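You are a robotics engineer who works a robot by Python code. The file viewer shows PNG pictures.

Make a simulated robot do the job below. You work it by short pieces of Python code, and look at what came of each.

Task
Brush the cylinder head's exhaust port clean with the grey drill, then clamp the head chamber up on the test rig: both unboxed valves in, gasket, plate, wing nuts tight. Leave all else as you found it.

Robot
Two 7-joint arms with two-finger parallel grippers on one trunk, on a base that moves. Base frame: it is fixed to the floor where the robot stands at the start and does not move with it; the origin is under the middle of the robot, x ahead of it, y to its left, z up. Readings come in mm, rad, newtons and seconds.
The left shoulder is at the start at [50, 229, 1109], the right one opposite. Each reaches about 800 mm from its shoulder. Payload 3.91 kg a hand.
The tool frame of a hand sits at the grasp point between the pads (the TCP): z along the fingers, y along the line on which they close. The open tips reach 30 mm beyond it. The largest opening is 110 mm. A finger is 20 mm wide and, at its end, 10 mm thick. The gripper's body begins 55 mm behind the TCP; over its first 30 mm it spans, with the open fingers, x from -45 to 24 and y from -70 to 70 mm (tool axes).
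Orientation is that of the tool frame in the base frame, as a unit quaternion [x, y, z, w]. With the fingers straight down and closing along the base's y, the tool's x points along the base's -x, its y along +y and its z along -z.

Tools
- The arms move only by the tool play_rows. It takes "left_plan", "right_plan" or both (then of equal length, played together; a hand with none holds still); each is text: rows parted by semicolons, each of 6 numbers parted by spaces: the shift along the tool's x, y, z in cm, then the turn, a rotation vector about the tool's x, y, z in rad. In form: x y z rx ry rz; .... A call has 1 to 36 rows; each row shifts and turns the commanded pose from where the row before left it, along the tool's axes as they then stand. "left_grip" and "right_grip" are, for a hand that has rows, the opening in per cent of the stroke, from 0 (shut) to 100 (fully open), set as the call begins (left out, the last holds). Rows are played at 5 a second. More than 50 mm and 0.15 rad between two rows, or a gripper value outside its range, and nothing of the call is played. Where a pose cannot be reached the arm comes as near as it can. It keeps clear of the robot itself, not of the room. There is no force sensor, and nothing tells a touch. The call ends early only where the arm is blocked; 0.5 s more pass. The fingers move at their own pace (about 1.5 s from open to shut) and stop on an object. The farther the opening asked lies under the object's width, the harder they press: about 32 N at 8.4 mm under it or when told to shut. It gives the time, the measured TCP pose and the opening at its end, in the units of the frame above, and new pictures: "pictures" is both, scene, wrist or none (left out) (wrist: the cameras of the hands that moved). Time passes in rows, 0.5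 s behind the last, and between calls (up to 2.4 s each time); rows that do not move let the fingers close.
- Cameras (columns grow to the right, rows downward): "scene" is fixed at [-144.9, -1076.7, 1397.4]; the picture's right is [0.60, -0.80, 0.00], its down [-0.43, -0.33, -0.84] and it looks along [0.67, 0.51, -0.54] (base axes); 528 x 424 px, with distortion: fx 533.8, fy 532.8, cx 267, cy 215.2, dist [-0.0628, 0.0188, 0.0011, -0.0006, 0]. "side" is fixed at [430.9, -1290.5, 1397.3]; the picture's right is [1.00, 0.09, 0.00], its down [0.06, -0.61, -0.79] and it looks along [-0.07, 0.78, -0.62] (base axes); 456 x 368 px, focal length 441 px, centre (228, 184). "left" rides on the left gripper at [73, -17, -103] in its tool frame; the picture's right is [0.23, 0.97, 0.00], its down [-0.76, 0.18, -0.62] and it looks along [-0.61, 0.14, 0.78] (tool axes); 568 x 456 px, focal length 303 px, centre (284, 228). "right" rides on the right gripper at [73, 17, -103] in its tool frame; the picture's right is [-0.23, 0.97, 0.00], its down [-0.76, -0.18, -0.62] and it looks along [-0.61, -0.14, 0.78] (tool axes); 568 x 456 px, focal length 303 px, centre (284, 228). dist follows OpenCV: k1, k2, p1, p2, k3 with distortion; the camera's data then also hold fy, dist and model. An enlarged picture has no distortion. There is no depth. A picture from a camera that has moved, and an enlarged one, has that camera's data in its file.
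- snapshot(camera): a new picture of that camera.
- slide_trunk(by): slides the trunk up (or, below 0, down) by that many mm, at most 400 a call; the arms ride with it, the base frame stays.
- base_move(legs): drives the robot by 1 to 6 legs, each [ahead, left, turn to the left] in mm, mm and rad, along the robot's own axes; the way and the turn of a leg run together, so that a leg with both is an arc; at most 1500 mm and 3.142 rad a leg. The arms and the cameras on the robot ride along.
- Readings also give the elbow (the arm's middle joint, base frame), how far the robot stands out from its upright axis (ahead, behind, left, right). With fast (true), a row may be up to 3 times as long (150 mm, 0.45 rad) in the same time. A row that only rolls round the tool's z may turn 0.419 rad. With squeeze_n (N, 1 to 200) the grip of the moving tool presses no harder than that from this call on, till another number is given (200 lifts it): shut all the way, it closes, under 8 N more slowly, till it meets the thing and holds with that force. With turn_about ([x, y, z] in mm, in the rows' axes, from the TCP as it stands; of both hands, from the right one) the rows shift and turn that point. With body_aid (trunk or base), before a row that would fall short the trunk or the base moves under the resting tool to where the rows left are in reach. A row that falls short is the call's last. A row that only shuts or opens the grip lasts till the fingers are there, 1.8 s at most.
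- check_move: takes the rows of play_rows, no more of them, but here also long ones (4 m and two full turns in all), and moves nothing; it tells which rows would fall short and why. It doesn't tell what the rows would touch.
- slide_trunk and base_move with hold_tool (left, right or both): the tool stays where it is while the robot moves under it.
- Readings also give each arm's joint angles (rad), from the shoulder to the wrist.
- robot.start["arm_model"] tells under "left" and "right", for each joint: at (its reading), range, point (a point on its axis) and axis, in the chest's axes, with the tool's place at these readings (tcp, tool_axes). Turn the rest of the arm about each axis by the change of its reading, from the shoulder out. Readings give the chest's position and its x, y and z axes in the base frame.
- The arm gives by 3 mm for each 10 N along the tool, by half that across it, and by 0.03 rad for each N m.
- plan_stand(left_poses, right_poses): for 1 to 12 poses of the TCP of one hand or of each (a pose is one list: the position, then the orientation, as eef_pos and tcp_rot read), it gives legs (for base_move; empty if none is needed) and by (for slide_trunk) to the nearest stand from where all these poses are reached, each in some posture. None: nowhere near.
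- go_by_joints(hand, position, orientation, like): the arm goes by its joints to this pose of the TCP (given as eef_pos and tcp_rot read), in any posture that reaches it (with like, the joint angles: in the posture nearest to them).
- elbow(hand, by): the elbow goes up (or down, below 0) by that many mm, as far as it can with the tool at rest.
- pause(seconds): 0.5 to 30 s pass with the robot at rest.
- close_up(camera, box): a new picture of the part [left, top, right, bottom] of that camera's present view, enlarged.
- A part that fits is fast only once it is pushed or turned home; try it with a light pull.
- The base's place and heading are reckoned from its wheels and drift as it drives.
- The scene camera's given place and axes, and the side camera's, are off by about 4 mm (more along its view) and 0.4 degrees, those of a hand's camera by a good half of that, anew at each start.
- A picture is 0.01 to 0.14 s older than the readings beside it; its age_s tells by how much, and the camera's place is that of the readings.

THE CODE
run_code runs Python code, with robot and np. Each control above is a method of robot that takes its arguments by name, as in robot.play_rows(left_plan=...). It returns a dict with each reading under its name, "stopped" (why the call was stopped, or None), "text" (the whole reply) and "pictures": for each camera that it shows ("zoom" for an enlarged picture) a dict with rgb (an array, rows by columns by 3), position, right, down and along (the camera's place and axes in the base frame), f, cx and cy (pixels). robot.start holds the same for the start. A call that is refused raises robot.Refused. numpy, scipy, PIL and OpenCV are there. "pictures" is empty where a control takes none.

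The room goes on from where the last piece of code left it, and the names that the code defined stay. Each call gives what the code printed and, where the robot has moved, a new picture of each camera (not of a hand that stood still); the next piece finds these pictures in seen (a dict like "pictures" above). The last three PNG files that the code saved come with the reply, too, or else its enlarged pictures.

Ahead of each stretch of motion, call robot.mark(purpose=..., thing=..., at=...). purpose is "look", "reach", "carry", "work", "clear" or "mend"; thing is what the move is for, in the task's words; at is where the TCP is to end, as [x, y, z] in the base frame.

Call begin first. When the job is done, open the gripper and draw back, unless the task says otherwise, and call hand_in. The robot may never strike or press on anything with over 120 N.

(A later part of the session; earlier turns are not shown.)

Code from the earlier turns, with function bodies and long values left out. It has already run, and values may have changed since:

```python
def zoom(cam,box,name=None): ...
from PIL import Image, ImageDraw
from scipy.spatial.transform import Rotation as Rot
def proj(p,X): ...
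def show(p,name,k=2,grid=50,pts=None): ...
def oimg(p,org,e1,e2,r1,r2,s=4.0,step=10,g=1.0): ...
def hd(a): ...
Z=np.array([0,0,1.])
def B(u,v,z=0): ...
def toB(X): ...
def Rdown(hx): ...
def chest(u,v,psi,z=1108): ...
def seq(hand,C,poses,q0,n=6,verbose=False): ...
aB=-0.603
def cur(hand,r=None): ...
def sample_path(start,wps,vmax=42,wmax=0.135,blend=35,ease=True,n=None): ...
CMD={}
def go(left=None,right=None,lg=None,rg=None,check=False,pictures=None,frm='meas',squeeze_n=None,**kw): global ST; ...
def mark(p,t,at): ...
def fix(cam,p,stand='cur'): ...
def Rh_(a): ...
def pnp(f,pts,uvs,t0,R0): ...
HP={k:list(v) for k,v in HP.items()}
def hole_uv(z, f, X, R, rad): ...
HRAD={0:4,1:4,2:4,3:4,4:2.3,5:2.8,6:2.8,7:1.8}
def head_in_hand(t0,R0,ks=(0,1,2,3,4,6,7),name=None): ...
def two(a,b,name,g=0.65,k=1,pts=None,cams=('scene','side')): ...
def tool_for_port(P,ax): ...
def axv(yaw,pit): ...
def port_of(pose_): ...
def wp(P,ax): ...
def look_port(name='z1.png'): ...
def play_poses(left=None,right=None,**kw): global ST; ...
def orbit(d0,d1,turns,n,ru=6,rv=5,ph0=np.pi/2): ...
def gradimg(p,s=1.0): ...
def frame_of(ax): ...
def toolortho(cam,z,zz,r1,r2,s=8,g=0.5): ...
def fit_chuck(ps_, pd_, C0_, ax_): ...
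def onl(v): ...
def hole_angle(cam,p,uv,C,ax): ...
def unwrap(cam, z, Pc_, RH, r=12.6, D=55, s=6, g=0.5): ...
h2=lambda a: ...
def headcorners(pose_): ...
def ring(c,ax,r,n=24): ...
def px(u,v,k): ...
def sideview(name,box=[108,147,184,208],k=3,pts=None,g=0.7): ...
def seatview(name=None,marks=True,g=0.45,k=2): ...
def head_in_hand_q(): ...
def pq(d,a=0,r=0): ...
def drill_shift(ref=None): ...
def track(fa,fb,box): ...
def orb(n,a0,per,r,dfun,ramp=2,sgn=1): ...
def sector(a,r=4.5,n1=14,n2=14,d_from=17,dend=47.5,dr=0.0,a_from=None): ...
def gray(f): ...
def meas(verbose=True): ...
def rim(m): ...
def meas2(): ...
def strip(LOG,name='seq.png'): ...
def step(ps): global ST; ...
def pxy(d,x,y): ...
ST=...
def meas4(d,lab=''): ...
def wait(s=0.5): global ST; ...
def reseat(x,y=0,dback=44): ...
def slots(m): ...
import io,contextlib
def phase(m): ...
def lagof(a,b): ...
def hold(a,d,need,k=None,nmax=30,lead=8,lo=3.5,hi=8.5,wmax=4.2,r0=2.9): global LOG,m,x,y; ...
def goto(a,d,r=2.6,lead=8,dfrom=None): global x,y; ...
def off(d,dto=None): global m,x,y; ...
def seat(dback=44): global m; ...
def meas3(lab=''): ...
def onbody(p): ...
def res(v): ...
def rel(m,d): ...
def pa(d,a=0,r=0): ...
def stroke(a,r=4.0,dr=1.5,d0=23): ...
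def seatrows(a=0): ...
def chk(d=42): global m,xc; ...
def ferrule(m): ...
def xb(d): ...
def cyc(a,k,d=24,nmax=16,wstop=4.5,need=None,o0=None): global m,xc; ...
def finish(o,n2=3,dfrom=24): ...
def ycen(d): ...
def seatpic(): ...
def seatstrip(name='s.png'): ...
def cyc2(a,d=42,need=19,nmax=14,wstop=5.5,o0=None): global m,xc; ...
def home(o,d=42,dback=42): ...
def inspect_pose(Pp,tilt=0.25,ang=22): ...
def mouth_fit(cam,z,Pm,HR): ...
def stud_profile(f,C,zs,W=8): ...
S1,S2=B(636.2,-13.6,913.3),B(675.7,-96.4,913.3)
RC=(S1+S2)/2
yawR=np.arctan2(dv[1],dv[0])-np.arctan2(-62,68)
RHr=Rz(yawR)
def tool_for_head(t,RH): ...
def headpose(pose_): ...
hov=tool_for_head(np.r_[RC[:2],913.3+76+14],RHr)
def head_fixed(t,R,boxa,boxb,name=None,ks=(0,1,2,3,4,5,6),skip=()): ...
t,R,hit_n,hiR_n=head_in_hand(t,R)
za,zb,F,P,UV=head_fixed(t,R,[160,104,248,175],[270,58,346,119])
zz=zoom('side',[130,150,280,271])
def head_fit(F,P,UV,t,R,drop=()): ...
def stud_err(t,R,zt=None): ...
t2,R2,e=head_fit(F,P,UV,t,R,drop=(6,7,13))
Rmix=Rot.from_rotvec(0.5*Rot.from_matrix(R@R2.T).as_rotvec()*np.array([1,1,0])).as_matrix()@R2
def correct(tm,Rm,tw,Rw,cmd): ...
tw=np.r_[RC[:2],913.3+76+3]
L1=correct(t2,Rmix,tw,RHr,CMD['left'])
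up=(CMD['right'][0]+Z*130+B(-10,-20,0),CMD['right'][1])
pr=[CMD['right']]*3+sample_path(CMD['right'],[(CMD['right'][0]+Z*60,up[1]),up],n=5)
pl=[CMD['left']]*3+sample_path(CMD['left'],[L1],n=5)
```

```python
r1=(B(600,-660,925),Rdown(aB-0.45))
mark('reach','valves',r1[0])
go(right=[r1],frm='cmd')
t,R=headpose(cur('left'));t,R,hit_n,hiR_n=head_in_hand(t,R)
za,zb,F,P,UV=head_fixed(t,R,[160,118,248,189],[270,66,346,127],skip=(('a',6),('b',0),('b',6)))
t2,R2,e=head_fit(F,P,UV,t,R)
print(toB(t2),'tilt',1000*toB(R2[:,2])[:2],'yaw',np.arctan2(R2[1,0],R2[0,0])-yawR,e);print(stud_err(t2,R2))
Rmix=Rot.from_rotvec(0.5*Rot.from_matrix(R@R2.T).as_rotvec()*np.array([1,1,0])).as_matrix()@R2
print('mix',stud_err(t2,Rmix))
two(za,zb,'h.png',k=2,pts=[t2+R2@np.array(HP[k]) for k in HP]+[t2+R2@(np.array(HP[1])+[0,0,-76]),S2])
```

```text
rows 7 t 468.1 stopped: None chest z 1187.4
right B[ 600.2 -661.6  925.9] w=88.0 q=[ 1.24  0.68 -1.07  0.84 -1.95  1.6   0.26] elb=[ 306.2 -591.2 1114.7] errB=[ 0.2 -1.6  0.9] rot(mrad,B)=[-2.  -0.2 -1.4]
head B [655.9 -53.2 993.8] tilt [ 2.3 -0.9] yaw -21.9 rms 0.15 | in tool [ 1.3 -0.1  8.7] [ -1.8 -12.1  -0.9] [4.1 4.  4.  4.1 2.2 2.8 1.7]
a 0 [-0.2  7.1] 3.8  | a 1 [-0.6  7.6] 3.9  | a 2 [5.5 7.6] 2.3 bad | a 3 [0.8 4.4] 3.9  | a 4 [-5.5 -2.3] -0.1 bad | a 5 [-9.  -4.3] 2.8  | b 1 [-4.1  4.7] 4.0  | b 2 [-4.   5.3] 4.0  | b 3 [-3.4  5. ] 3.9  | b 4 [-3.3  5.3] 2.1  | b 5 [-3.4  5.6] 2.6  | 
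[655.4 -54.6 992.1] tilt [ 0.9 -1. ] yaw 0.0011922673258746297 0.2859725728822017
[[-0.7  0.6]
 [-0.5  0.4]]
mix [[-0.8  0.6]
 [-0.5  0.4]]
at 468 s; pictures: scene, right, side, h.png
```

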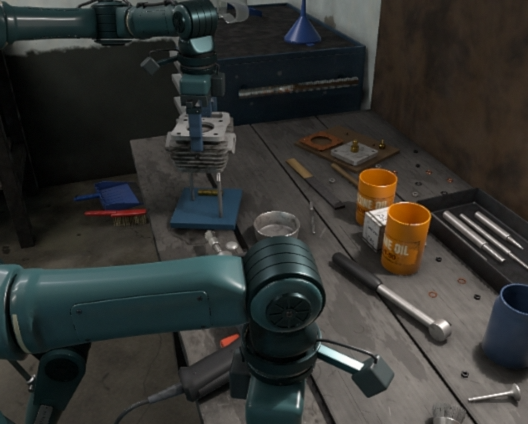

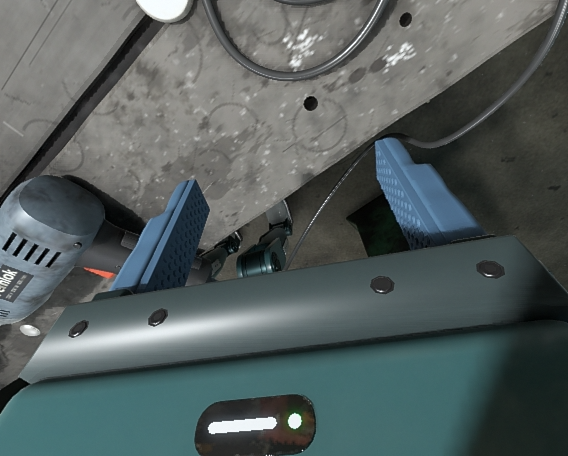

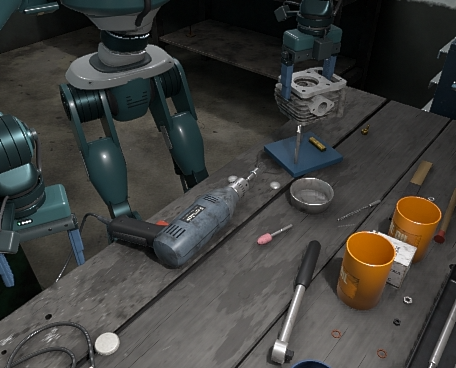

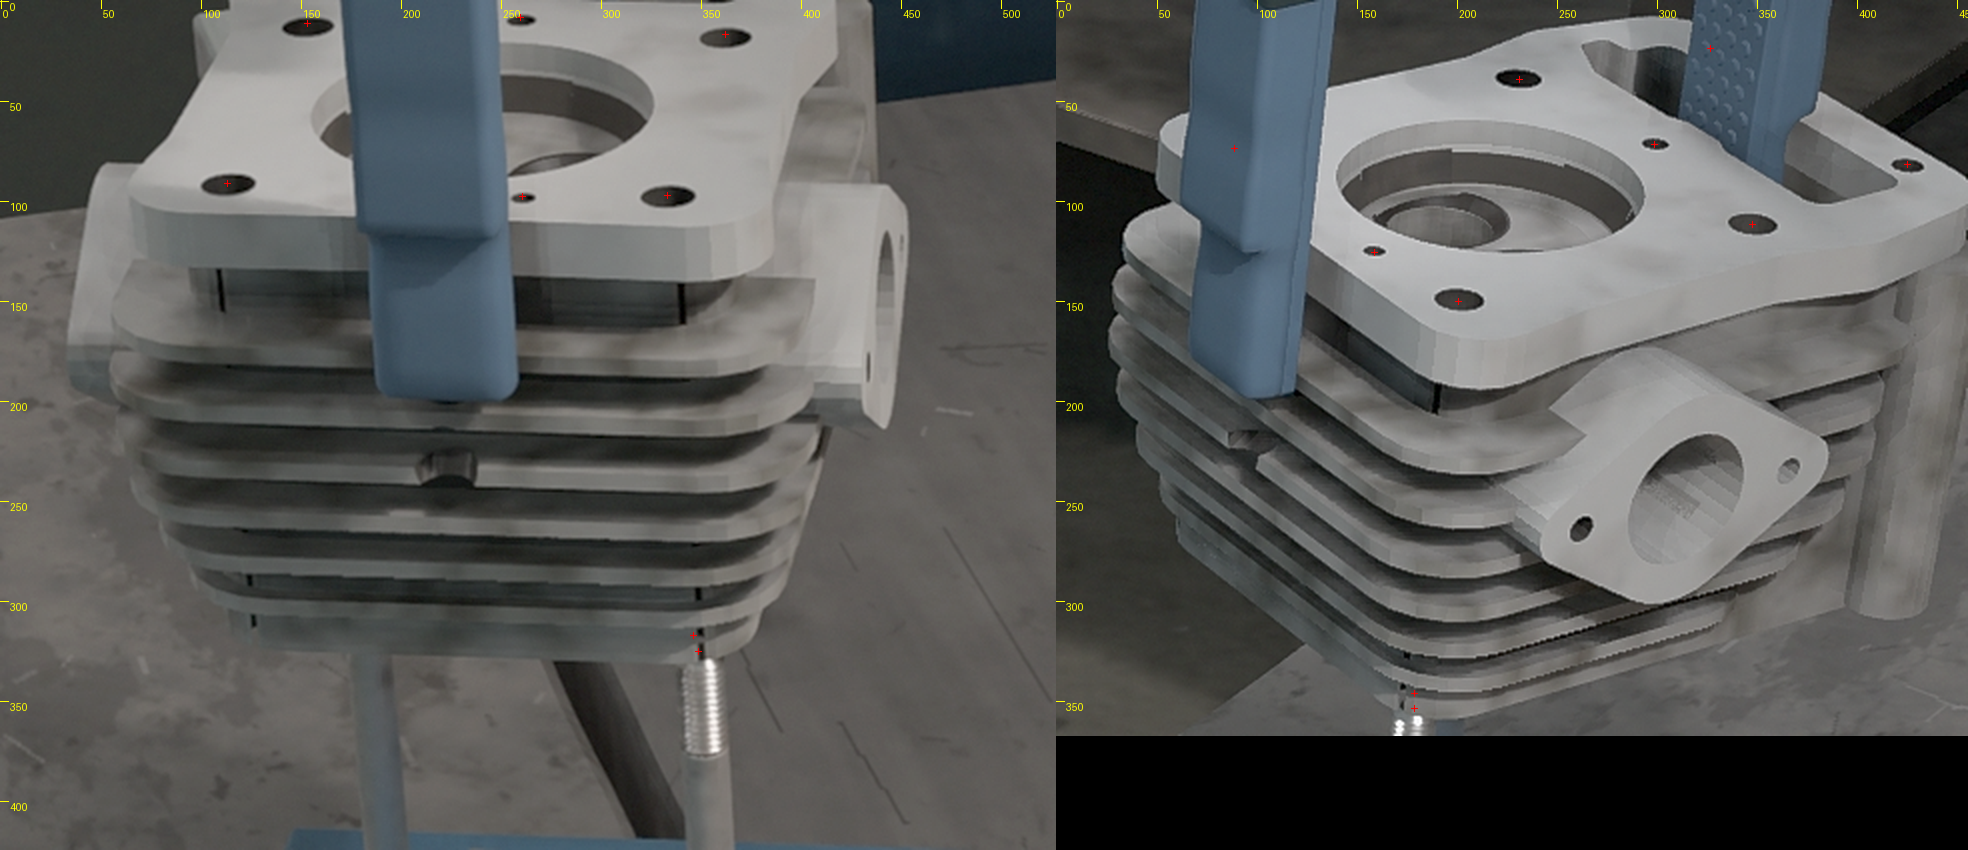

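```python
L2=(CMD['left'][0]+B(0.5,-0.4,-10),CMD['left'][1])
mark('carry','cylinder head onto the test rig',L2[0]-94*Z)
play_poses(left=[(CMD['left'][0]+B(0.5,-0.4,-dz),L2[1]) for dz in (2,4,7,10)])
def remeasure(boxa,boxb,skip=(('a',6),('b',0),('b',6)),name='h.png'):
    t,R=headpose(cur('left'));t,R,hn,hRn=head_in_hand(t,R)
    with contextlib.redirect_stdout(io.StringIO()): za,zb,F,P,UV=head_fixed(t+B(-0.4,-1.4,-1.3),R,boxa,boxb,skip=skip)
    t2,R2,e=head_fit(F,P,UV,t,R)
    print('fixed:',toB(t2),'tilt',1000*toB(R2[:,2])[:2],'yaw %.4f'%(np.arctan2(R2[1,0],R2[0,0])-yawR),'rms %.2f'%e,len(F));print(stud_err(t2,R2))
    two(za,zb,name,k=2,pts=[t2+R2@np.array(HP[k]) for k in HP]);return t2,R2
t2,R2=remeasure([160,114,248,185],[270,70,346,131])
```

```text
t 469.3 stopped: None
left B[658.9 -54.6 990.7] w=91.8 q=[ 1.33  0.71 -1.25  1.68  1.41 -1.76  0.81] elb=[ 533.7  214.  1135.7] errB=[ 1.2  0.2 -2.3] rot(mrad,B)=[3.5 1.  1.3]
right B[ 600.5 -661.2  925.8] w=88.0 q=[ 1.24  0.68 -1.07  0.84 -1.95  1.6   0.26] elb=[ 310.4 -587.1 1116.6] errB=[ 0.5 -1.2  0.8] rot(mrad,B)=[-2.  -0.2 -1.4]
head B [656.5 -53.9 982.4] tilt [ 1.8 -6.9] yaw -22.1 rms 0.16 | in tool [ 1.3 -0.1  8.7] [ -1.9 -12.   -0.9] [4.1 4.  4.  4.1 2.2 2.8 1.7]
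fixed: [656.4 -55.4 981.4] tilt [ 0.1 -4.9] yaw -0.0005 rms 0.61 11
[[ 0.4  0. ]
 [ 0.4 -0.2]]
at 469 s; pictures: scene, left, side, h.png
```

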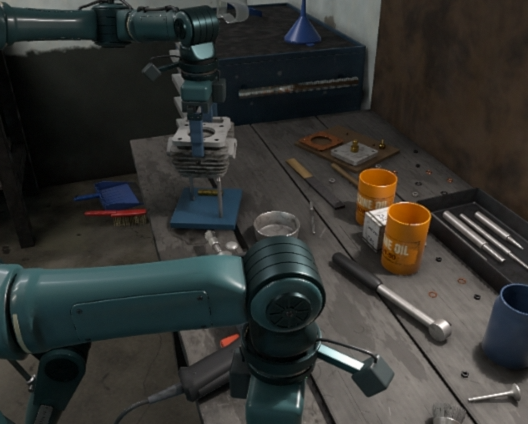

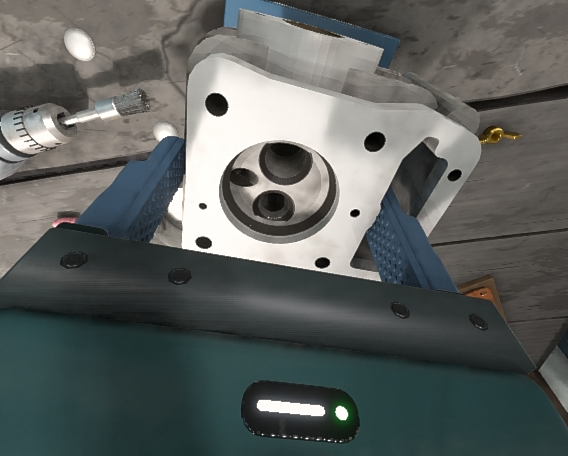

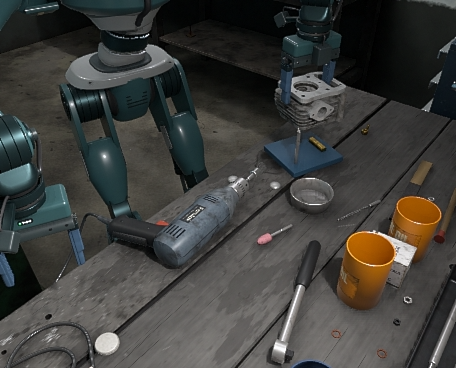

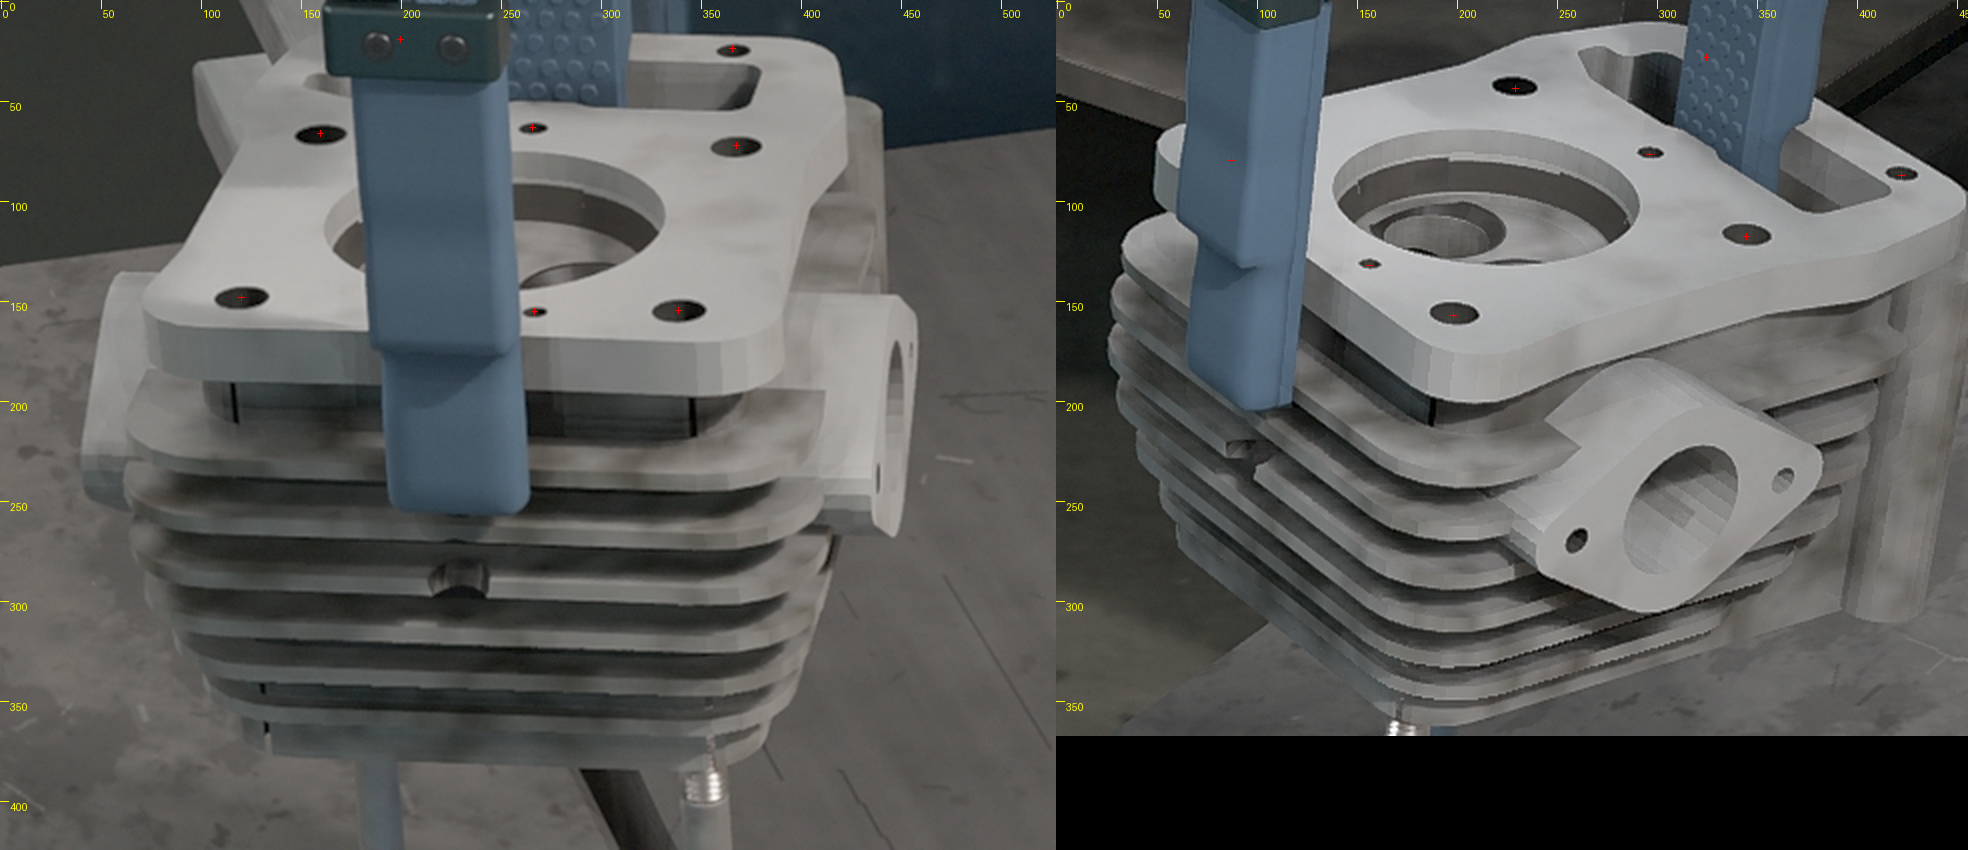

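```python
p0,R0_=CMD['left'];p0=p0+B(-0.3,0.2,0)
play_poses(left=[(p0-dz*Z,R0_) for dz in (6,16,28,40,52,64,74,80)])
t2,R2=remeasure([164,148,252,219],[266,100,342,161])
```

```text
t 471.1 stopped: None
left B[657.7 -54.5 910.2] w=91.8 q=[ 1.19  0.71 -1.32  1.64  1.29 -1.59  0.78] elb=[ 523.6  214.3 1098.6] errB=[ 0.4  0.1 -2.8] rot(mrad,B)=[-0.7  2.6  1.4]
right B[ 600.5 -661.4  925.6] w=88.0 q=[ 1.23  0.68 -1.07  0.84 -1.95  1.6   0.26] elb=[ 307.  -587.3 1115.5] errB=[ 0.5 -1.4  0.6] rot(mrad,B)=[-2.  -0.2 -1.4]
head B [655.4 -53.3 902. ] tilt [-0.6 -2.5] yaw -22.1 rms 0.18 | in tool [ 1.3 -0.   8.7] [ -1.5 -11.7  -1. ] [4.1 4.2 4.  4.3 2.2 2.8 1.7]
fixed: [655.4 -54.9 901.2] tilt [-12.3   8.3] yaw 0.0012 rms 1.51 11
[[-0.8  0.3]
 [-0.6  0.1]]
at 471 s; pictures: scene, left, side, h.png
```

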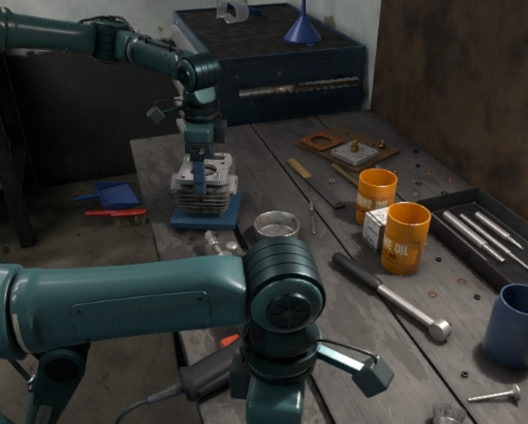

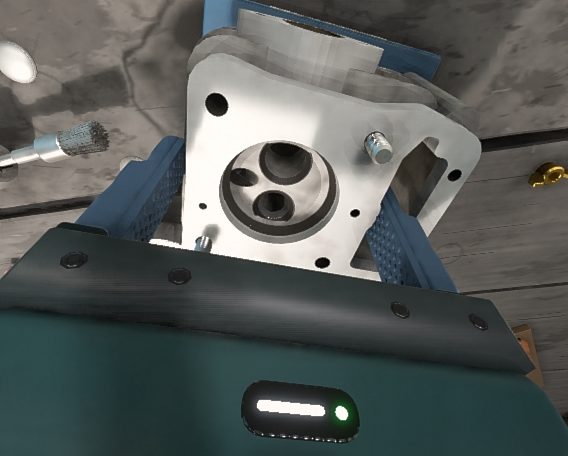

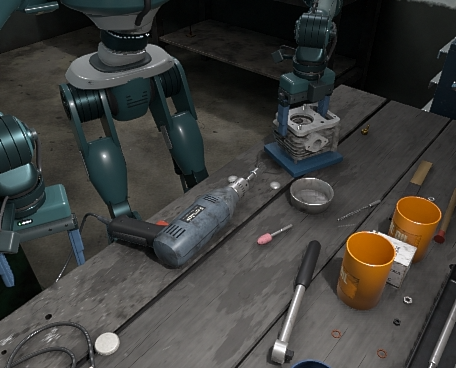

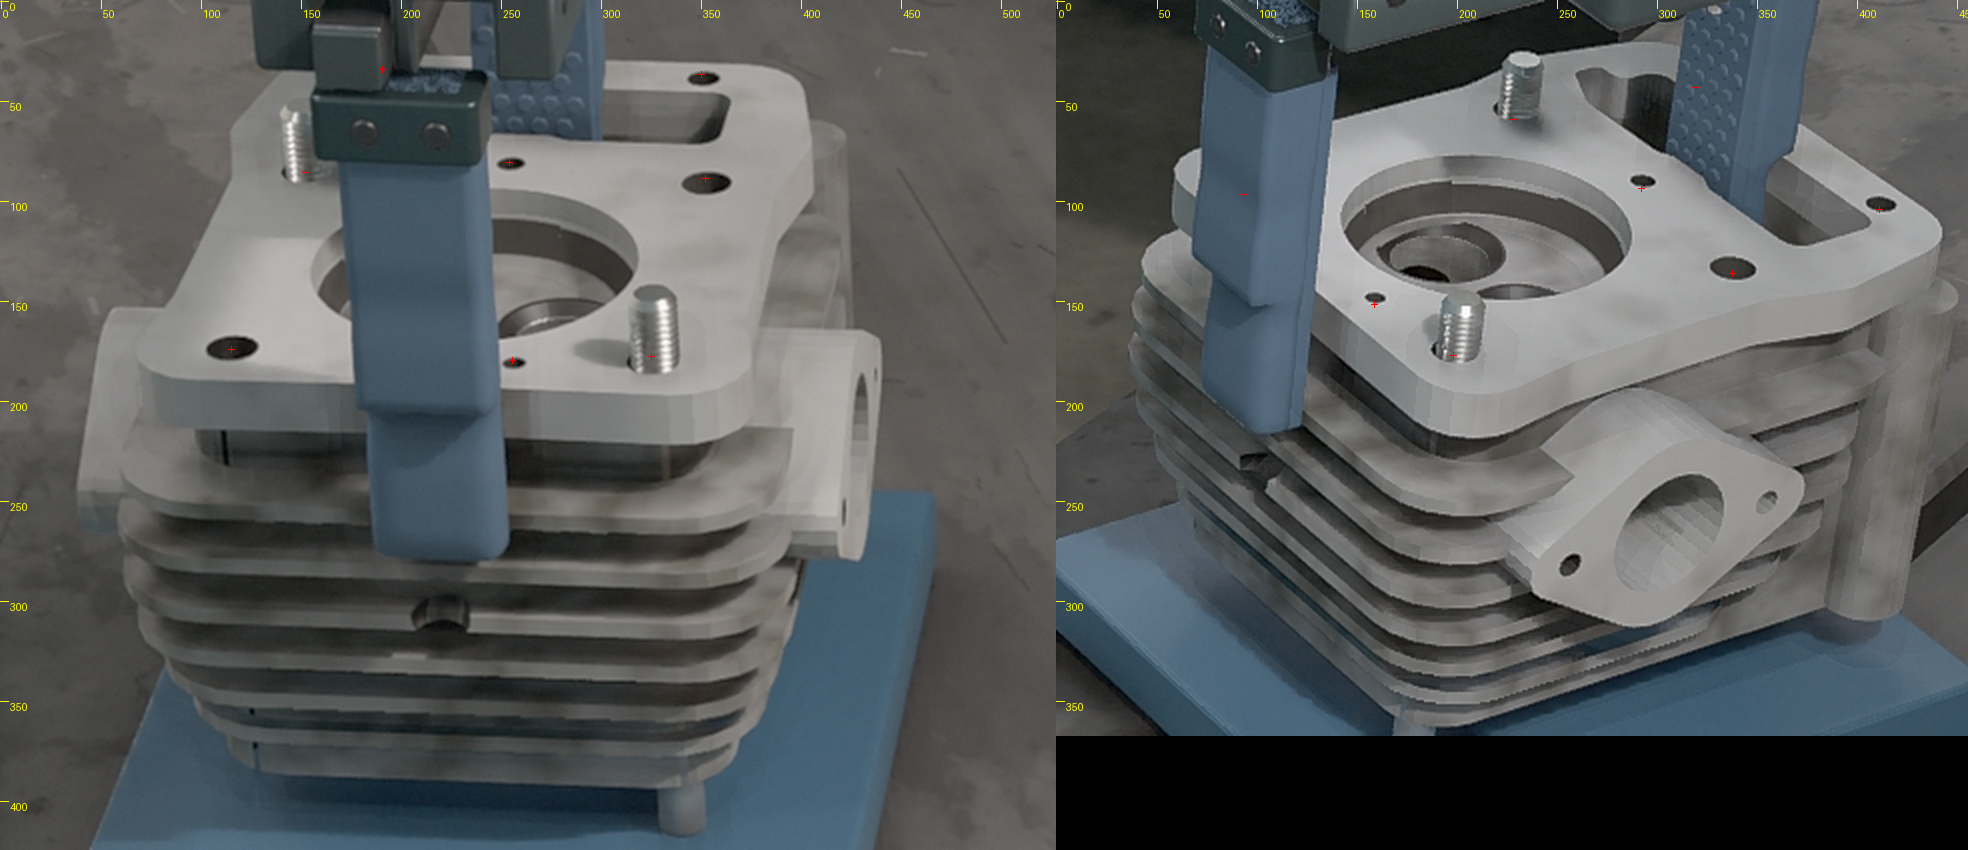

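```python
p0,R0_=CMD['left']
play_poses(left=[(p0-dz*Z+B(0.3,0,0),R0_) for dz in (4,9,12.5,14.5)])
SK=(('a',6),('b',0),('b',6),('a',1),('a',3),('b',1),('b',3))
t2,R2=remeasure([164,158,252,229],[264,108,340,169],skip=SK)
```

```text
t 472.1 stopped: None
left B[658.6 -53.5 900.2] w=91.8 q=[ 1.17  0.71 -1.33  1.63  1.28 -1.58  0.77] elb=[ 518.3  212.3 1095.8] errB=[1.  1.1 1.7] rot(mrad,B)=[-0.7  2.6 -0.4]
right B[ 600.1 -661.3  926.2] w=88.0 q=[ 1.23  0.68 -1.07  0.84 -1.95  1.6   0.26] elb=[ 307.  -587.3 1115.5] errB=[ 0.1 -1.3  1.2] rot(mrad,B)=[-2.  -0.2 -1.4]
head B [655.8 -53.6 892.1] tilt [ 0.3 -1.3] yaw -22.0 rms 0.21 | in tool [ 1.3 -0.1  8.8] [ -2.6 -14.2  -1.5] [4.1 4.2 4.  4.2 2.2 2.8 1.7]
fixed: [655.6 -54.9 890.2] tilt [  5.1 -15.5] yaw -0.0015 rms 0.49 7
[[-0.2 -0.1]
 [-0.2 -0.4]]
at 472 s; pictures: scene, left, side, h.png
```

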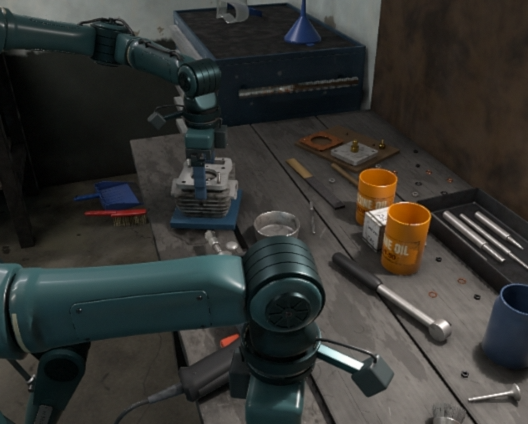

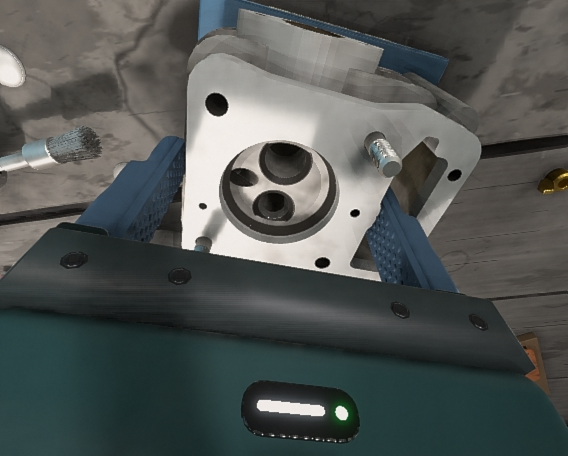

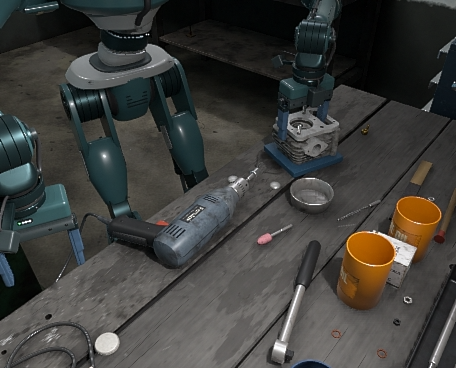

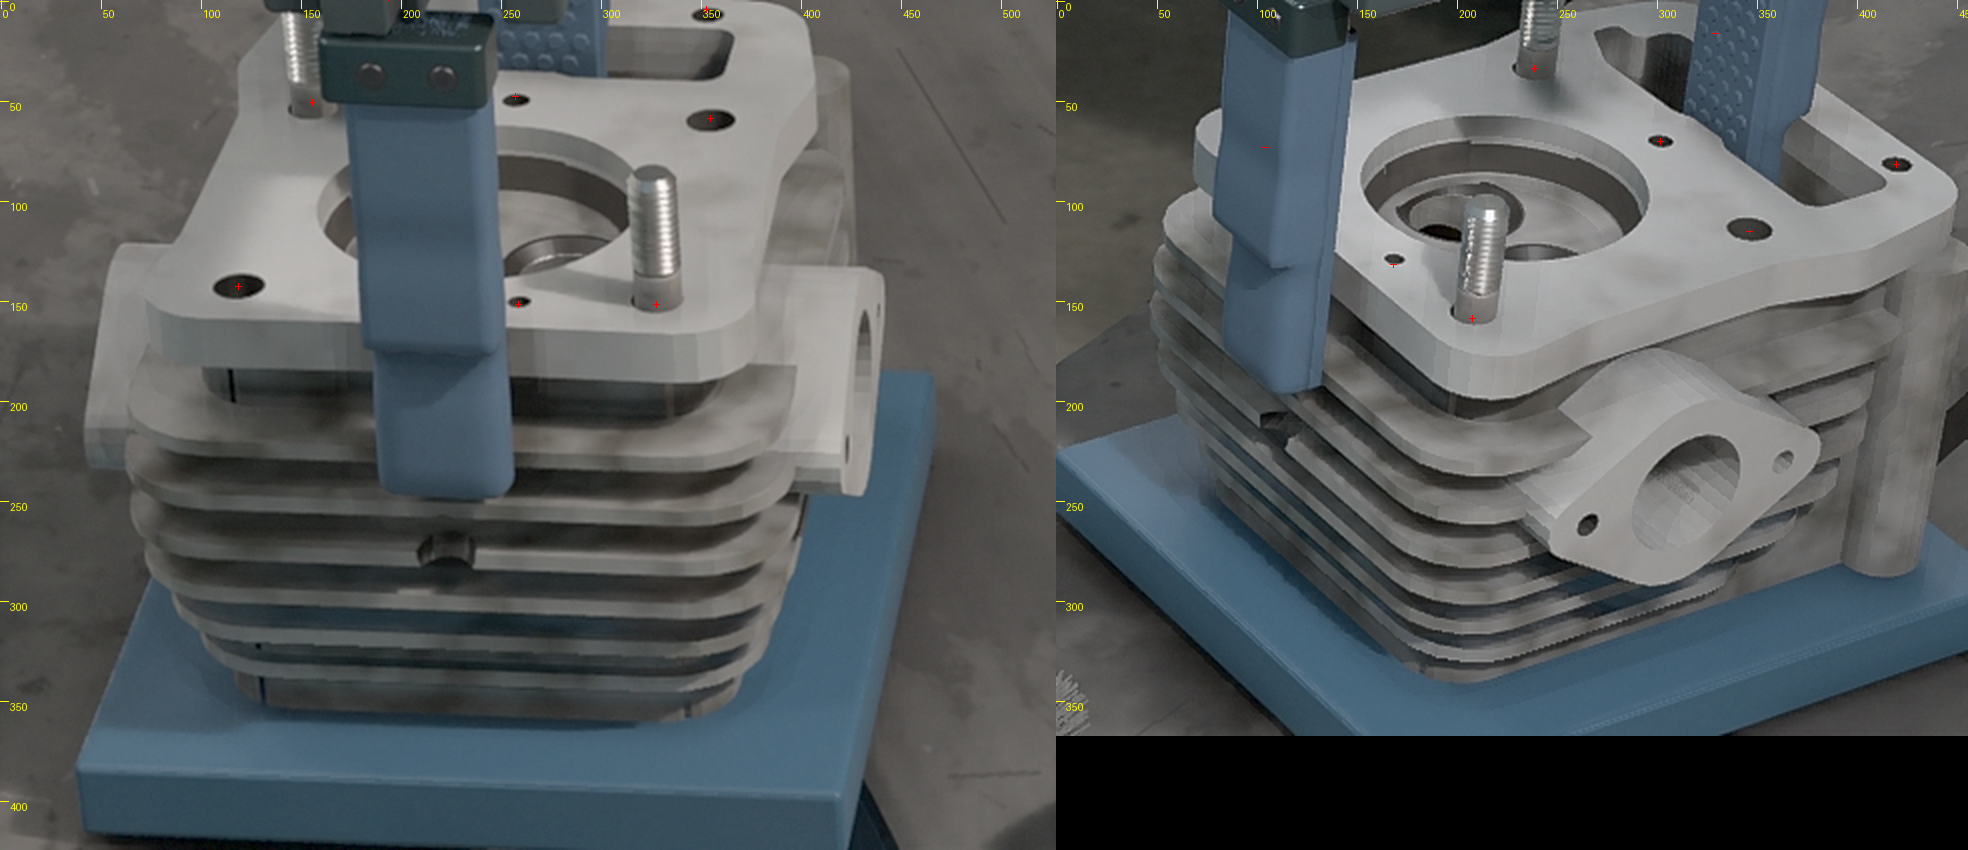

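```python
HT=np.r_[B(655.7,-54.9,0)[:2],890.3];HRr=RHr.copy()
p0,R0_=CMD['left']
Rv=Rdown(np.arctan2(R0_[1,0],R0_[0,0]))@Rot.from_rotvec([0,0.28,0]).as_matrix()
pv=HT+195*Z-Rv@np.array([73,-17,-103.]);print(toB(pv),toB(Rv[:,2]),'tips z',(pv+30*Rv[:,2])[2])
mark('clear','cylinder head',pv)
ps=[(p0+2*Z,R0_),(p0+3*Z,R0_),(p0+3*Z,R0_)]+sample_path((p0+3*Z,R0_),[(p0+62*Z,R0_),(pv,Rv)],blend=12,vmax=28)
print([toB(q[0]).round() for q in ps])
play_poses(left=ps,left_grip=92)
```

```text
[700.7 -54.9 966.1] [-0.3  0.1 -1. ] tips z 937.3056643594871
[array([658., -55., 901.]), array([658., -55., 902.]), array([658., -55., 902.]), array([658., -55., 914.]), array([658., -55., 938.]), array([663., -55., 960.]), array([681., -55., 964.]), array([694., -55., 965.]), array([701., -55., 966.])]
t 475.0 stopped: None
left B[701.6 -55.  964.4] w=101.1 q=[ 1.37  0.52 -1.35  1.18  1.5  -1.85  0.55] elb=[ 551.1  153.1 1136.6] errB=[ 0.9 -0.  -1.7] rot(mrad,B)=[ 5.6 -0.9  0.8]
right B[ 599.9 -661.4  926.1] w=88.0 q=[ 1.23  0.68 -1.07  0.84 -1.96  1.6   0.26] elb=[ 310.6 -586.3 1117.8] errB=[-0.1 -1.4  1.1] rot(mrad,B)=[-2.  -0.2 -1.4]
at 475 s; pictures: scene, left, side
```

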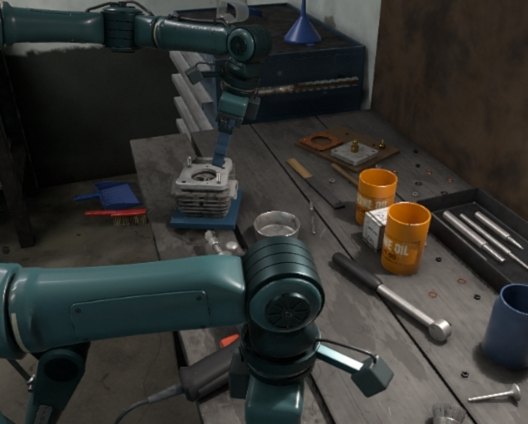

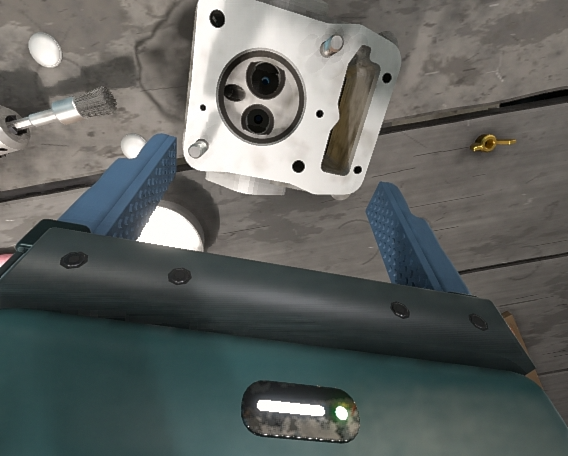

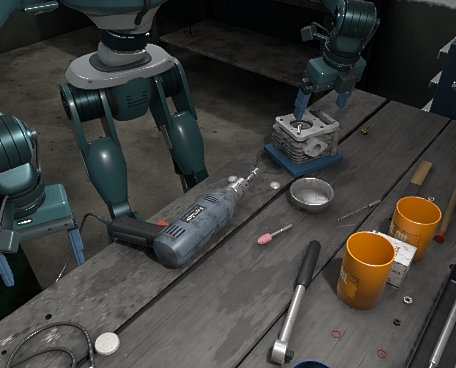

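```python
z=zoom('left',[170,0,410,193]);f=fix('left',z)
t,R=HT.copy(),HRr.copy();ks=(0,2,4,5,6,7)
for it in range(2):
    o=[hole_uv(z,f,t+R@np.array(HP[k]),R,HRAD[k]) for k in ks];t,R,e=pnp(f,[HP[k] for k in ks],[x[0] for x in o],t,R)
print(toB(t),1000*toB(R[:,2])[:2],np.arctan2(R[1,0],R[0,0])-yawR,e,'camera in head',R.T@(f['position']-t))
tL,RL=t,R
z2=zoom('left',[214,52,309,142]);f2=fix('left',z2)
ims=[oimg(f2,t+R@np.array([0,0,zz]),R[:,0],R[:,1],(-28,28),(-18,18),s=14,step=5,g=0.45) for zz in (-12,-45)]
Image.fromarray(np.hstack(ims)).save('g.png')
za=zoom('scene',[164,148,252,219]);zb=zoom('side',[264,100,340,161]);two(za,zb,'h.png',k=2,pts=[HT+HRr@np.array(HP[k]) for k in HP])
```

```text
[655.6 -52.3 890.5] [-1.2  1.9] -0.00010905643516911923 0.1777666652686389 camera in head [  0.3   0.  195.4]
at 475 s; pictures: g.png, h.png
```

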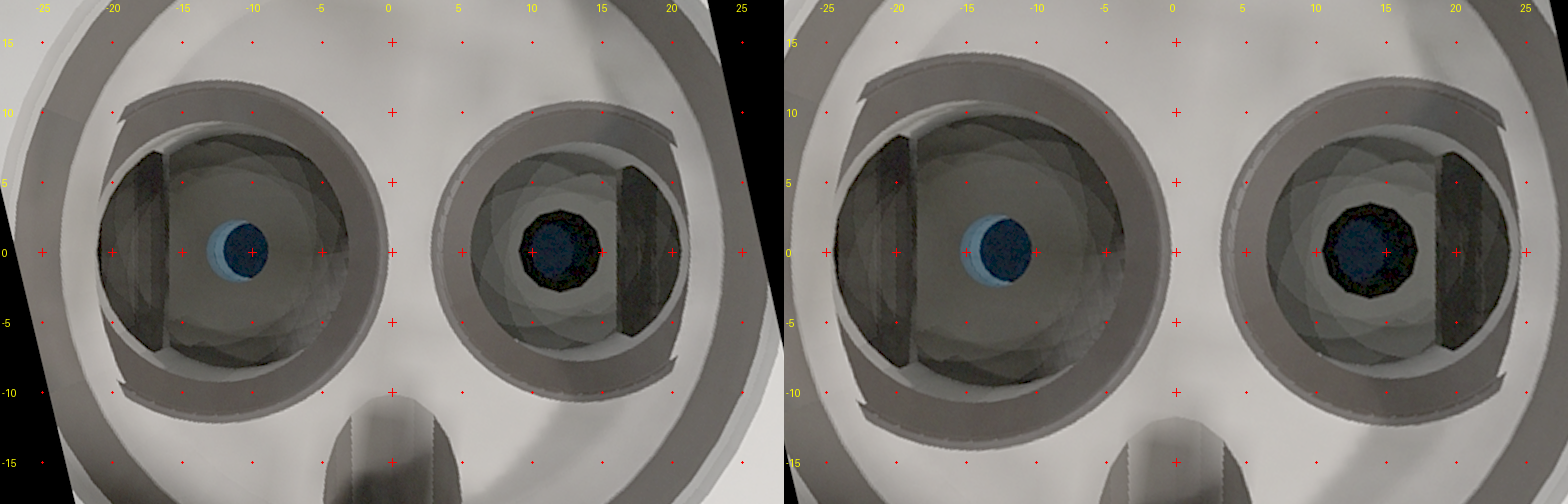

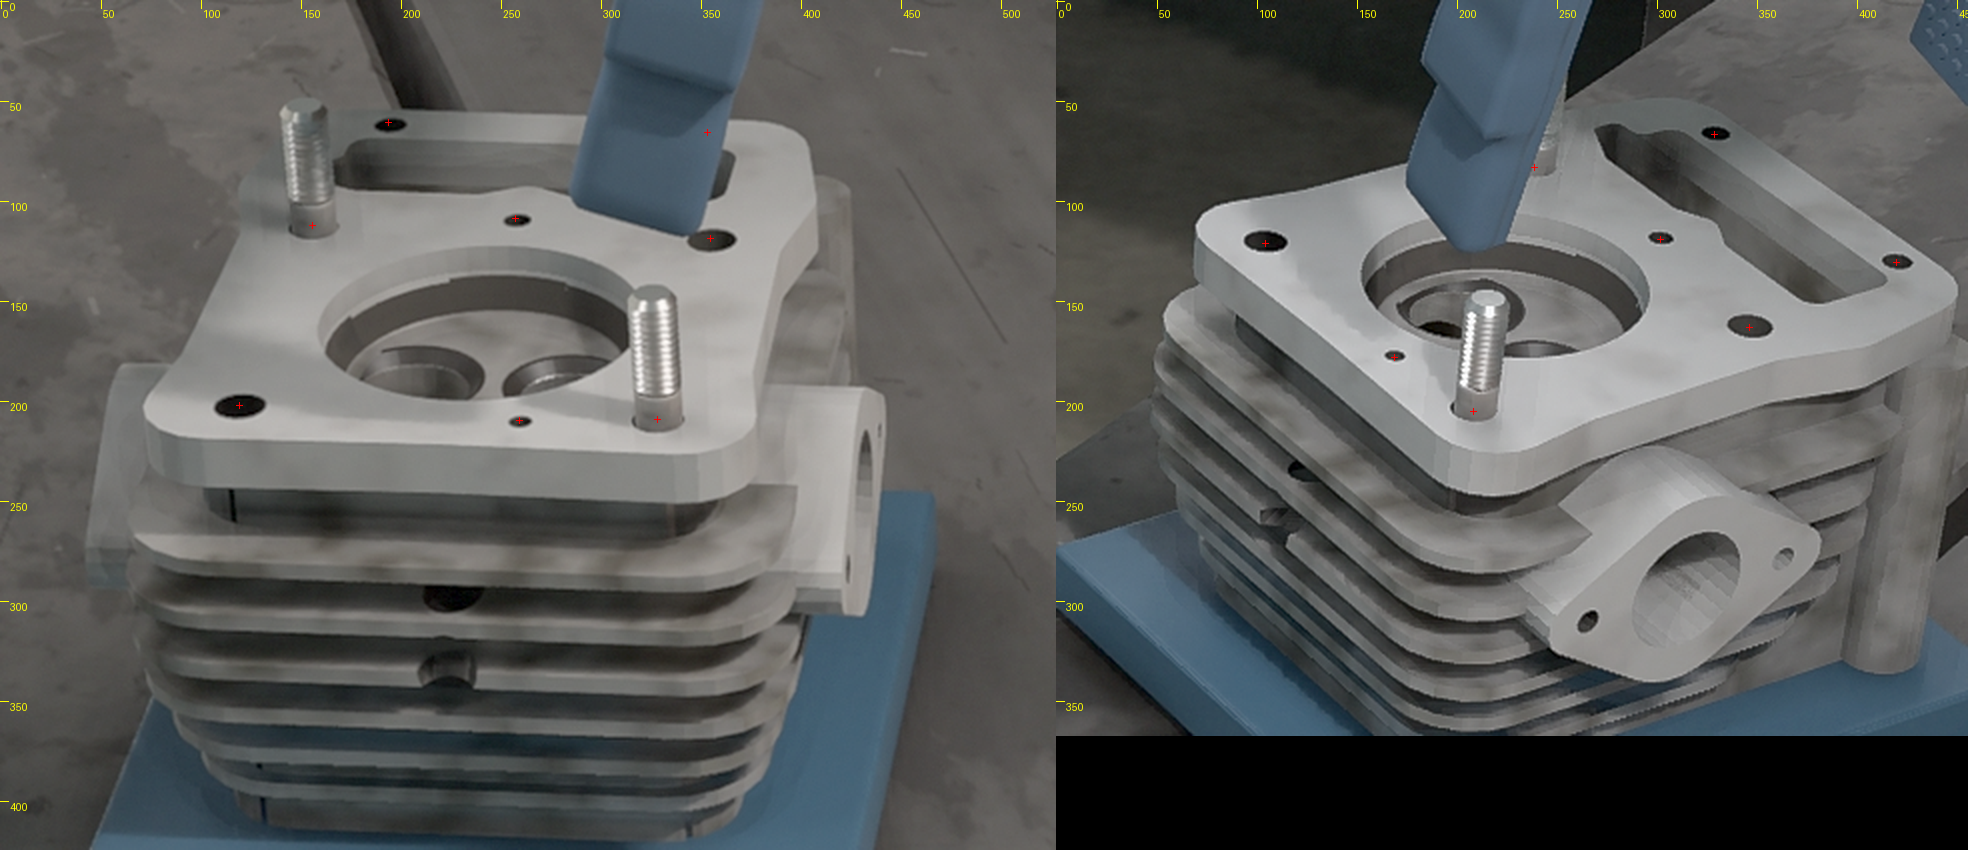

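```python
def toolR(zdir,xdir):
    z_=np.array(zdir,float);z_/=np.linalg.norm(z_);x_=np.array(xdir,float);x_=x_-(x_@z_)*z_;x_/=np.linalg.norm(x_);return np.stack([x_,np.cross(z_,x_),z_],1)
VG=[(B(950,-636,811),-0.21),(B(958,-768,809.5),0.31)]
def vgrasp(c,hdg,tilt=0.0):
    R=Rdown(aB+hdg)@Rot.from_rotvec([0,tilt,0]).as_matrix();return c-R@np.array([-6,0,21.]),R
def vins(x0,th,hz,dip=0.145):
    zd=hd(yawR+th)*np.cos(dip)-Z*np.sin(dip);R=toolR(zd,Z);c=HT+HRr@np.array([x0,0,hz]);return c-R@np.array([-6,0,21.]),R
g1,g2=vgrasp(*VG[0]),vgrasp(*VG[1]);up_=lambda p,d=100:(p[0]+d*Z,p[1])
i1,i2=vins(-12.5,np.radians(62),9),vins(13.5,np.radians(62),9)
q0=np.array(ST['right_joint angles'])
r=robot.plan_stand(right_poses=[list(p[0])+list(Rot.from_matrix(p[1]).as_quat()) for p in (g1,g2,i1,i2)]);print(r['text'])
for u_,v_,psi,cz in [(320,-380,0.25,1100),(320,-380,0.25,1190),(320,-380,0.1,1100),(320,-380,0.4,1100),(300,-380,0.4,1100),(330,-400,0.0,1100)]:
    C=chest(u_,v_,psi,cz);print(u_,v_,psi,cz,seq('right',C,[up_(g1),g1,up_(g1,150),up_(i1,80),i1,up_(i2,80),i2,up_(i2,80),up_(g2,150),g2],q0))
seq('right',chest(320,-380,0.25,1130),[up_(g1),g1,up_(g1,150),up_(i1,80),i1,up_(i2,80),i2,up_(i2,80),up_(g2,150),g2],q0,verbose=True)
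```

```text
legs: [[225.0, -375.0, 0.0], [0.0, 0.0, 1.047]]
by: -200.0
320 -380 0.25 1100 [(np.float64(0.0), np.float64(0.18)), (np.float64(0.0), np.float64(0.39)), (np.float64(0.0), np.float64(0.08)), (np.float64(4.4), np.float64(0.02)), (np.float64(32.5), np.float64(0.02)), (np.float64(26.1), np.float64(0.04)), (np.float64(23.9), np.float64(0.02)), (np.float64(18.9), np.float64(0.04)), (np.float64(0.0), np.float64(0.37)), (np.float64(0.0), np.float64(0.37))]
320 -380 0.25 1190 [(np.float64(0.0), np.float64(0.37)), (np.float64(0.0), np.float64(0.58)), (np.float64(0.0), np.float64(0.26)), (np.float64(36.0), np.float64(0.02)), (np.float64(63.9), np.float64(0.02)), (np.float64(58.0), np.float64(0.02)), (np.float64(56.3), np.float64(0.02)), (np.float64(51.6), np.float64(0.02)), (np.float64(0.0), np.float64(0.21)), (np.float64(0.0), np.float64(0.29))]
320 -380 0.1 1100 [(np.float64(0.0), np.float64(0.21)), (np.float64(0.0), np.float64(0.4)), (np.float64(0.0), np.float64(0.12)), (np.float64(29.9), np.float64(0.02)), (np.float64(55.9), np.float64(0.02)), (np.float64(49.8), np.float64(0.02)), (np.float64(47.1), np.float64(0.02)), (np.float64(42.4), np.float64(0.02)), (np.float64(0.0), np.float64(0.4)), (np.float64(0.0), np.float64(0.49))]
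320 -380 0.4 1100 [(np.float64(0.0), np.float64(0.2)), (np.float64(0.0), np.float64(0.44)), (np.float64(0.0), np.float64(0.08)), (np.float64(0.0), np.float64(0.02)), (np.float64(6.6), np.float64(0.02)), (np.float64(0.1), np.float64(0.09)), (np.float64(0.0), np.float64(0.02)), (np.float64(0.0), np.float64(0.12)), (np.float64(0.0), np.float64(0.17)), (np.float64(0.0), np.float64(0.14))]
300 -380 0.4 1100 [(np.float64(0.0), np.float64(0.2)), (np.float64(0.0), np.float64(0.43)), (np.float64(0.0), np.float64(0.08)), (np.float64(0.0), np.float64(0.02)), (np.float64(1.6), np.float64(0.02)), (np.float64(0.0), np.float64(0.1)), (np.float64(0.0), np.float64(0.02)), (np.float64(0.0), np.float64(0.13)), (np.float64(0.0), np.float64(0.09)), (np.float64(0.0), np.float64(0.11))]
330 -400 0.0 1100 [(np.float64(0.0), np.float64(0.23)), (np.float64(0.0), np.float64(0.41)), (np.float64(0.0), np.float64(0.15)), (np.float64(59.7), np.float64(0.02)), (np.float64(80.9), np.float64(0.02)), (np.float64(75.4), np.float64(0.02)), (np.float64(71.0), np.float64(0.02)), (np.float64(67.0), np.float64(0.02)), (np.float64(0.0), np.float64(0.35)), (np.float64(0.0), np.float64(0.39))]
right [ 1.24  0.85 -1.    1.16 -1.9   1.77  0.67] err 0.0 elbow [ 682.9 -752.3 1070.2]
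right [ 1.08  0.81 -1.04  1.08 -1.94  1.56  0.64] err 0.0 elbow [ 675.6 -745.7 1033.3]
right [ 1.34  0.84 -0.99  1.14 -1.89  1.87  0.67] err 0.0 elbow [ 688.9 -748.8 1090.3]
right [ 1.76 -0.38 -1.98  1.77 -2.84  1.52  2.08] err 14.7 elbow [ 661.1 -392.6 1175.6]
right [ 1.64 -0.38 -2.09  1.71 -2.84  1.44  2.11] err 43.1 elbow [ 665.1 -392.5 1140.3]
right [ 1.82 -0.38 -2.06  1.77 -2.84  1.49  2.18] err 36.9 elbow [ 658.7 -393.9 1190.8]
right [ 1.68 -0.38 -2.14  1.7  -2.84  1.43  2.18] err 34.9 elbow [ 664.9 -393.1 1151. ]
right [ 1.82 -0.38 -2.06  1.77 -2.84  1.49  2.18] err 30.0 elbow [ 658.7 -393.9 1190.8]
right [ 2.    0.92 -2.33  0.89 -1.12  1.44 -0.22] err 0.0 elbow [ 664.7 -774.  1201.4]
right [ 1.65  0.88 -2.3   0.8  -1.04  1.15 -0.27] err 0.0 elbow [ 685.1 -759.5 1133.6]
at 475 s; pictures: scene, side
```

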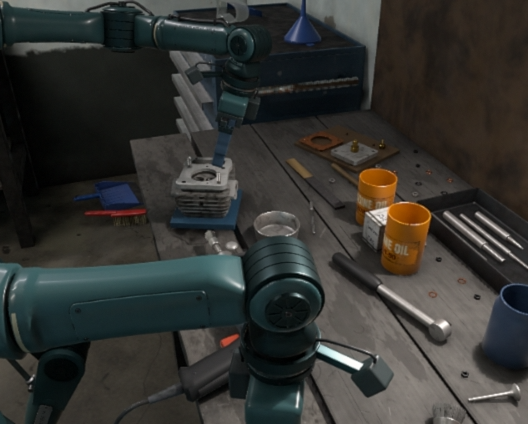

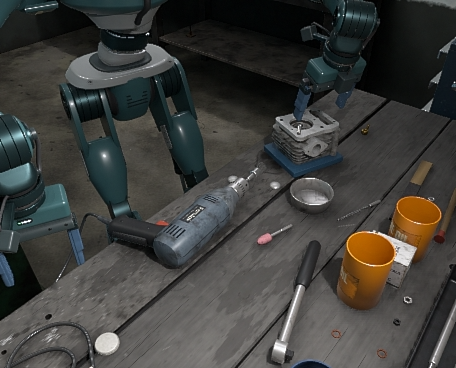

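```python
i1,i2=vins(-12.5,np.radians(100),9),vins(13.5,np.radians(123.5),9)
fmt=lambda L:' '.join('%.0f/%.2f'%x for x in L)
for u_,v_,psi,cz in [(320,-380,0.25,1100),(320,-380,0.25,1190),(320,-380,0.1,1190),(320,-380,0.0,1190),(300,-380,0.25,1190),(300,-380,0.1,1150),(320,-330,0.25,1150),(320,-330,0.1,1150),(325,-400,0.0,1150)]:
    C=chest(u_,v_,psi,cz);print(u_,v_,psi,cz,fmt(seq('right',C,[up_(g1),g1,up_(g1,150),up_(i1,80),i1,up_(i1,80),up_(g2,150),g2,up_(g2,150),up_(i2,80),i2],q0)))
seq('right',chest(320,-380,0.2,1187),[up_(g1),g1,up_(g1,150),up_(i1,80),i1,up_(i1,80),up_(g2,150),g2,up_(g2,150),up_(i2,80),i2],q0,verbose=True)
zv=zoom('scene',[420,336,528,423]);show(fix('scene',zv),'v.png',k=2,pts=[B(950,-636,811),B(885,-622,801.5)])
```

```text
320 -380 0.25 1100 0/0.18 0/0.39 0/0.08 0/0.02 0/0.02 0/0.03 0/0.02 0/0.32 0/0.02 0/0.30 0/0.33
320 -380 0.25 1190 0/0.37 0/0.58 0/0.26 0/0.06 0/0.10 0/0.05 0/0.16 0/0.51 0/0.16 0/0.26 0/0.26
320 -380 0.1 1190 0/0.38 0/0.59 0/0.28 0/0.02 0/0.02 0/0.04 0/0.32 5/0.10 0/0.32 0/0.31 0/0.27
320 -380 0.0 1190 0/0.41 0/0.22 0/0.32 0/0.02 0/0.02 0/0.06 2/0.10 19/0.10 14/0.10 0/0.22 0/0.17
300 -380 0.25 1190 0/0.38 0/0.59 0/0.28 0/0.02 0/0.02 0/0.03 0/0.27 0/0.24 0/0.27 0/0.42 0/0.38
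300 -380 0.1 1150 0/0.33 0/0.51 0/0.24 0/0.02 0/0.02 0/0.08 2/0.10 11/0.10 8/0.10 0/0.33 0/0.29
320 -330 0.25 1150 0/0.30 0/0.51 0/0.19 0/0.02 0/0.02 0/0.04 0/0.17 0/0.50 0/0.17 0/0.50 0/0.50
320 -330 0.1 1150 0/0.31 0/0.51 0/0.22 0/0.02 0/0.02 0/0.07 0/0.23 9/0.10 5/0.23 0/0.47 0/0.45
325 -400 0.0 1150 0/0.32 0/0.52 0/0.24 0/0.02 0/0.02 0/0.07 0/0.30 5/0.10 2/0.31 0/0.14 0/0.11
right [ 1.18  0.74 -1.04  1.06 -1.94  1.65  0.63] err 0.0 elbow [ 674.9 -743.1 1105.6]
right [ 1.05  0.66 -1.07  0.89 -1.98  1.44  0.56] err 0.0 elbow [ 671.5 -723.1 1069. ]
right [ 1.26  0.76 -1.02  1.08 -1.93  1.75  0.64] err 0.0 elbow [ 679.1 -745.1 1125.2]
right [ 0.46 -0.05 -1.09  1.74 -2.84  0.55  0.11] err 0.0 elbow [ 549.8 -532.   914.4]
right [ 0.4  -0.02 -1.15  1.56 -2.84  0.31  0.06] err 0.0 elbow [ 535.9 -545.6  905.2]
right [ 0.46 -0.06 -1.09  1.74 -2.84  0.55  0.1 ] err 0.0 elbow [ 549.  -531.7  914.1]
right [ 1.18  0.79 -0.69  0.82 -2.19  1.79 -0.28] err 0.0 elbow [ 668.  -759.5 1116.1]
right [ 1.03  0.66 -0.7   0.53 -2.21  1.45 -0.39] err 0.0 elbow [ 669.6 -727.4 1069.6]
right [ 1.18  0.79 -0.69  0.82 -2.19  1.79 -0.28] err 0.0 elbow [ 668.  -759.5 1116.1]
right [ 0.58 -0.06 -0.88  1.49 -1.75  0.77 -0.9 ] err 0.0 elbow [ 584.5 -525.7  936.2]
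right [ 0.48 -0.09 -0.86  1.3  -1.61  0.76 -1.24] err 0.0 elbow [ 556.5 -522.5  920.2]
at 475 s; pictures: v.png
```

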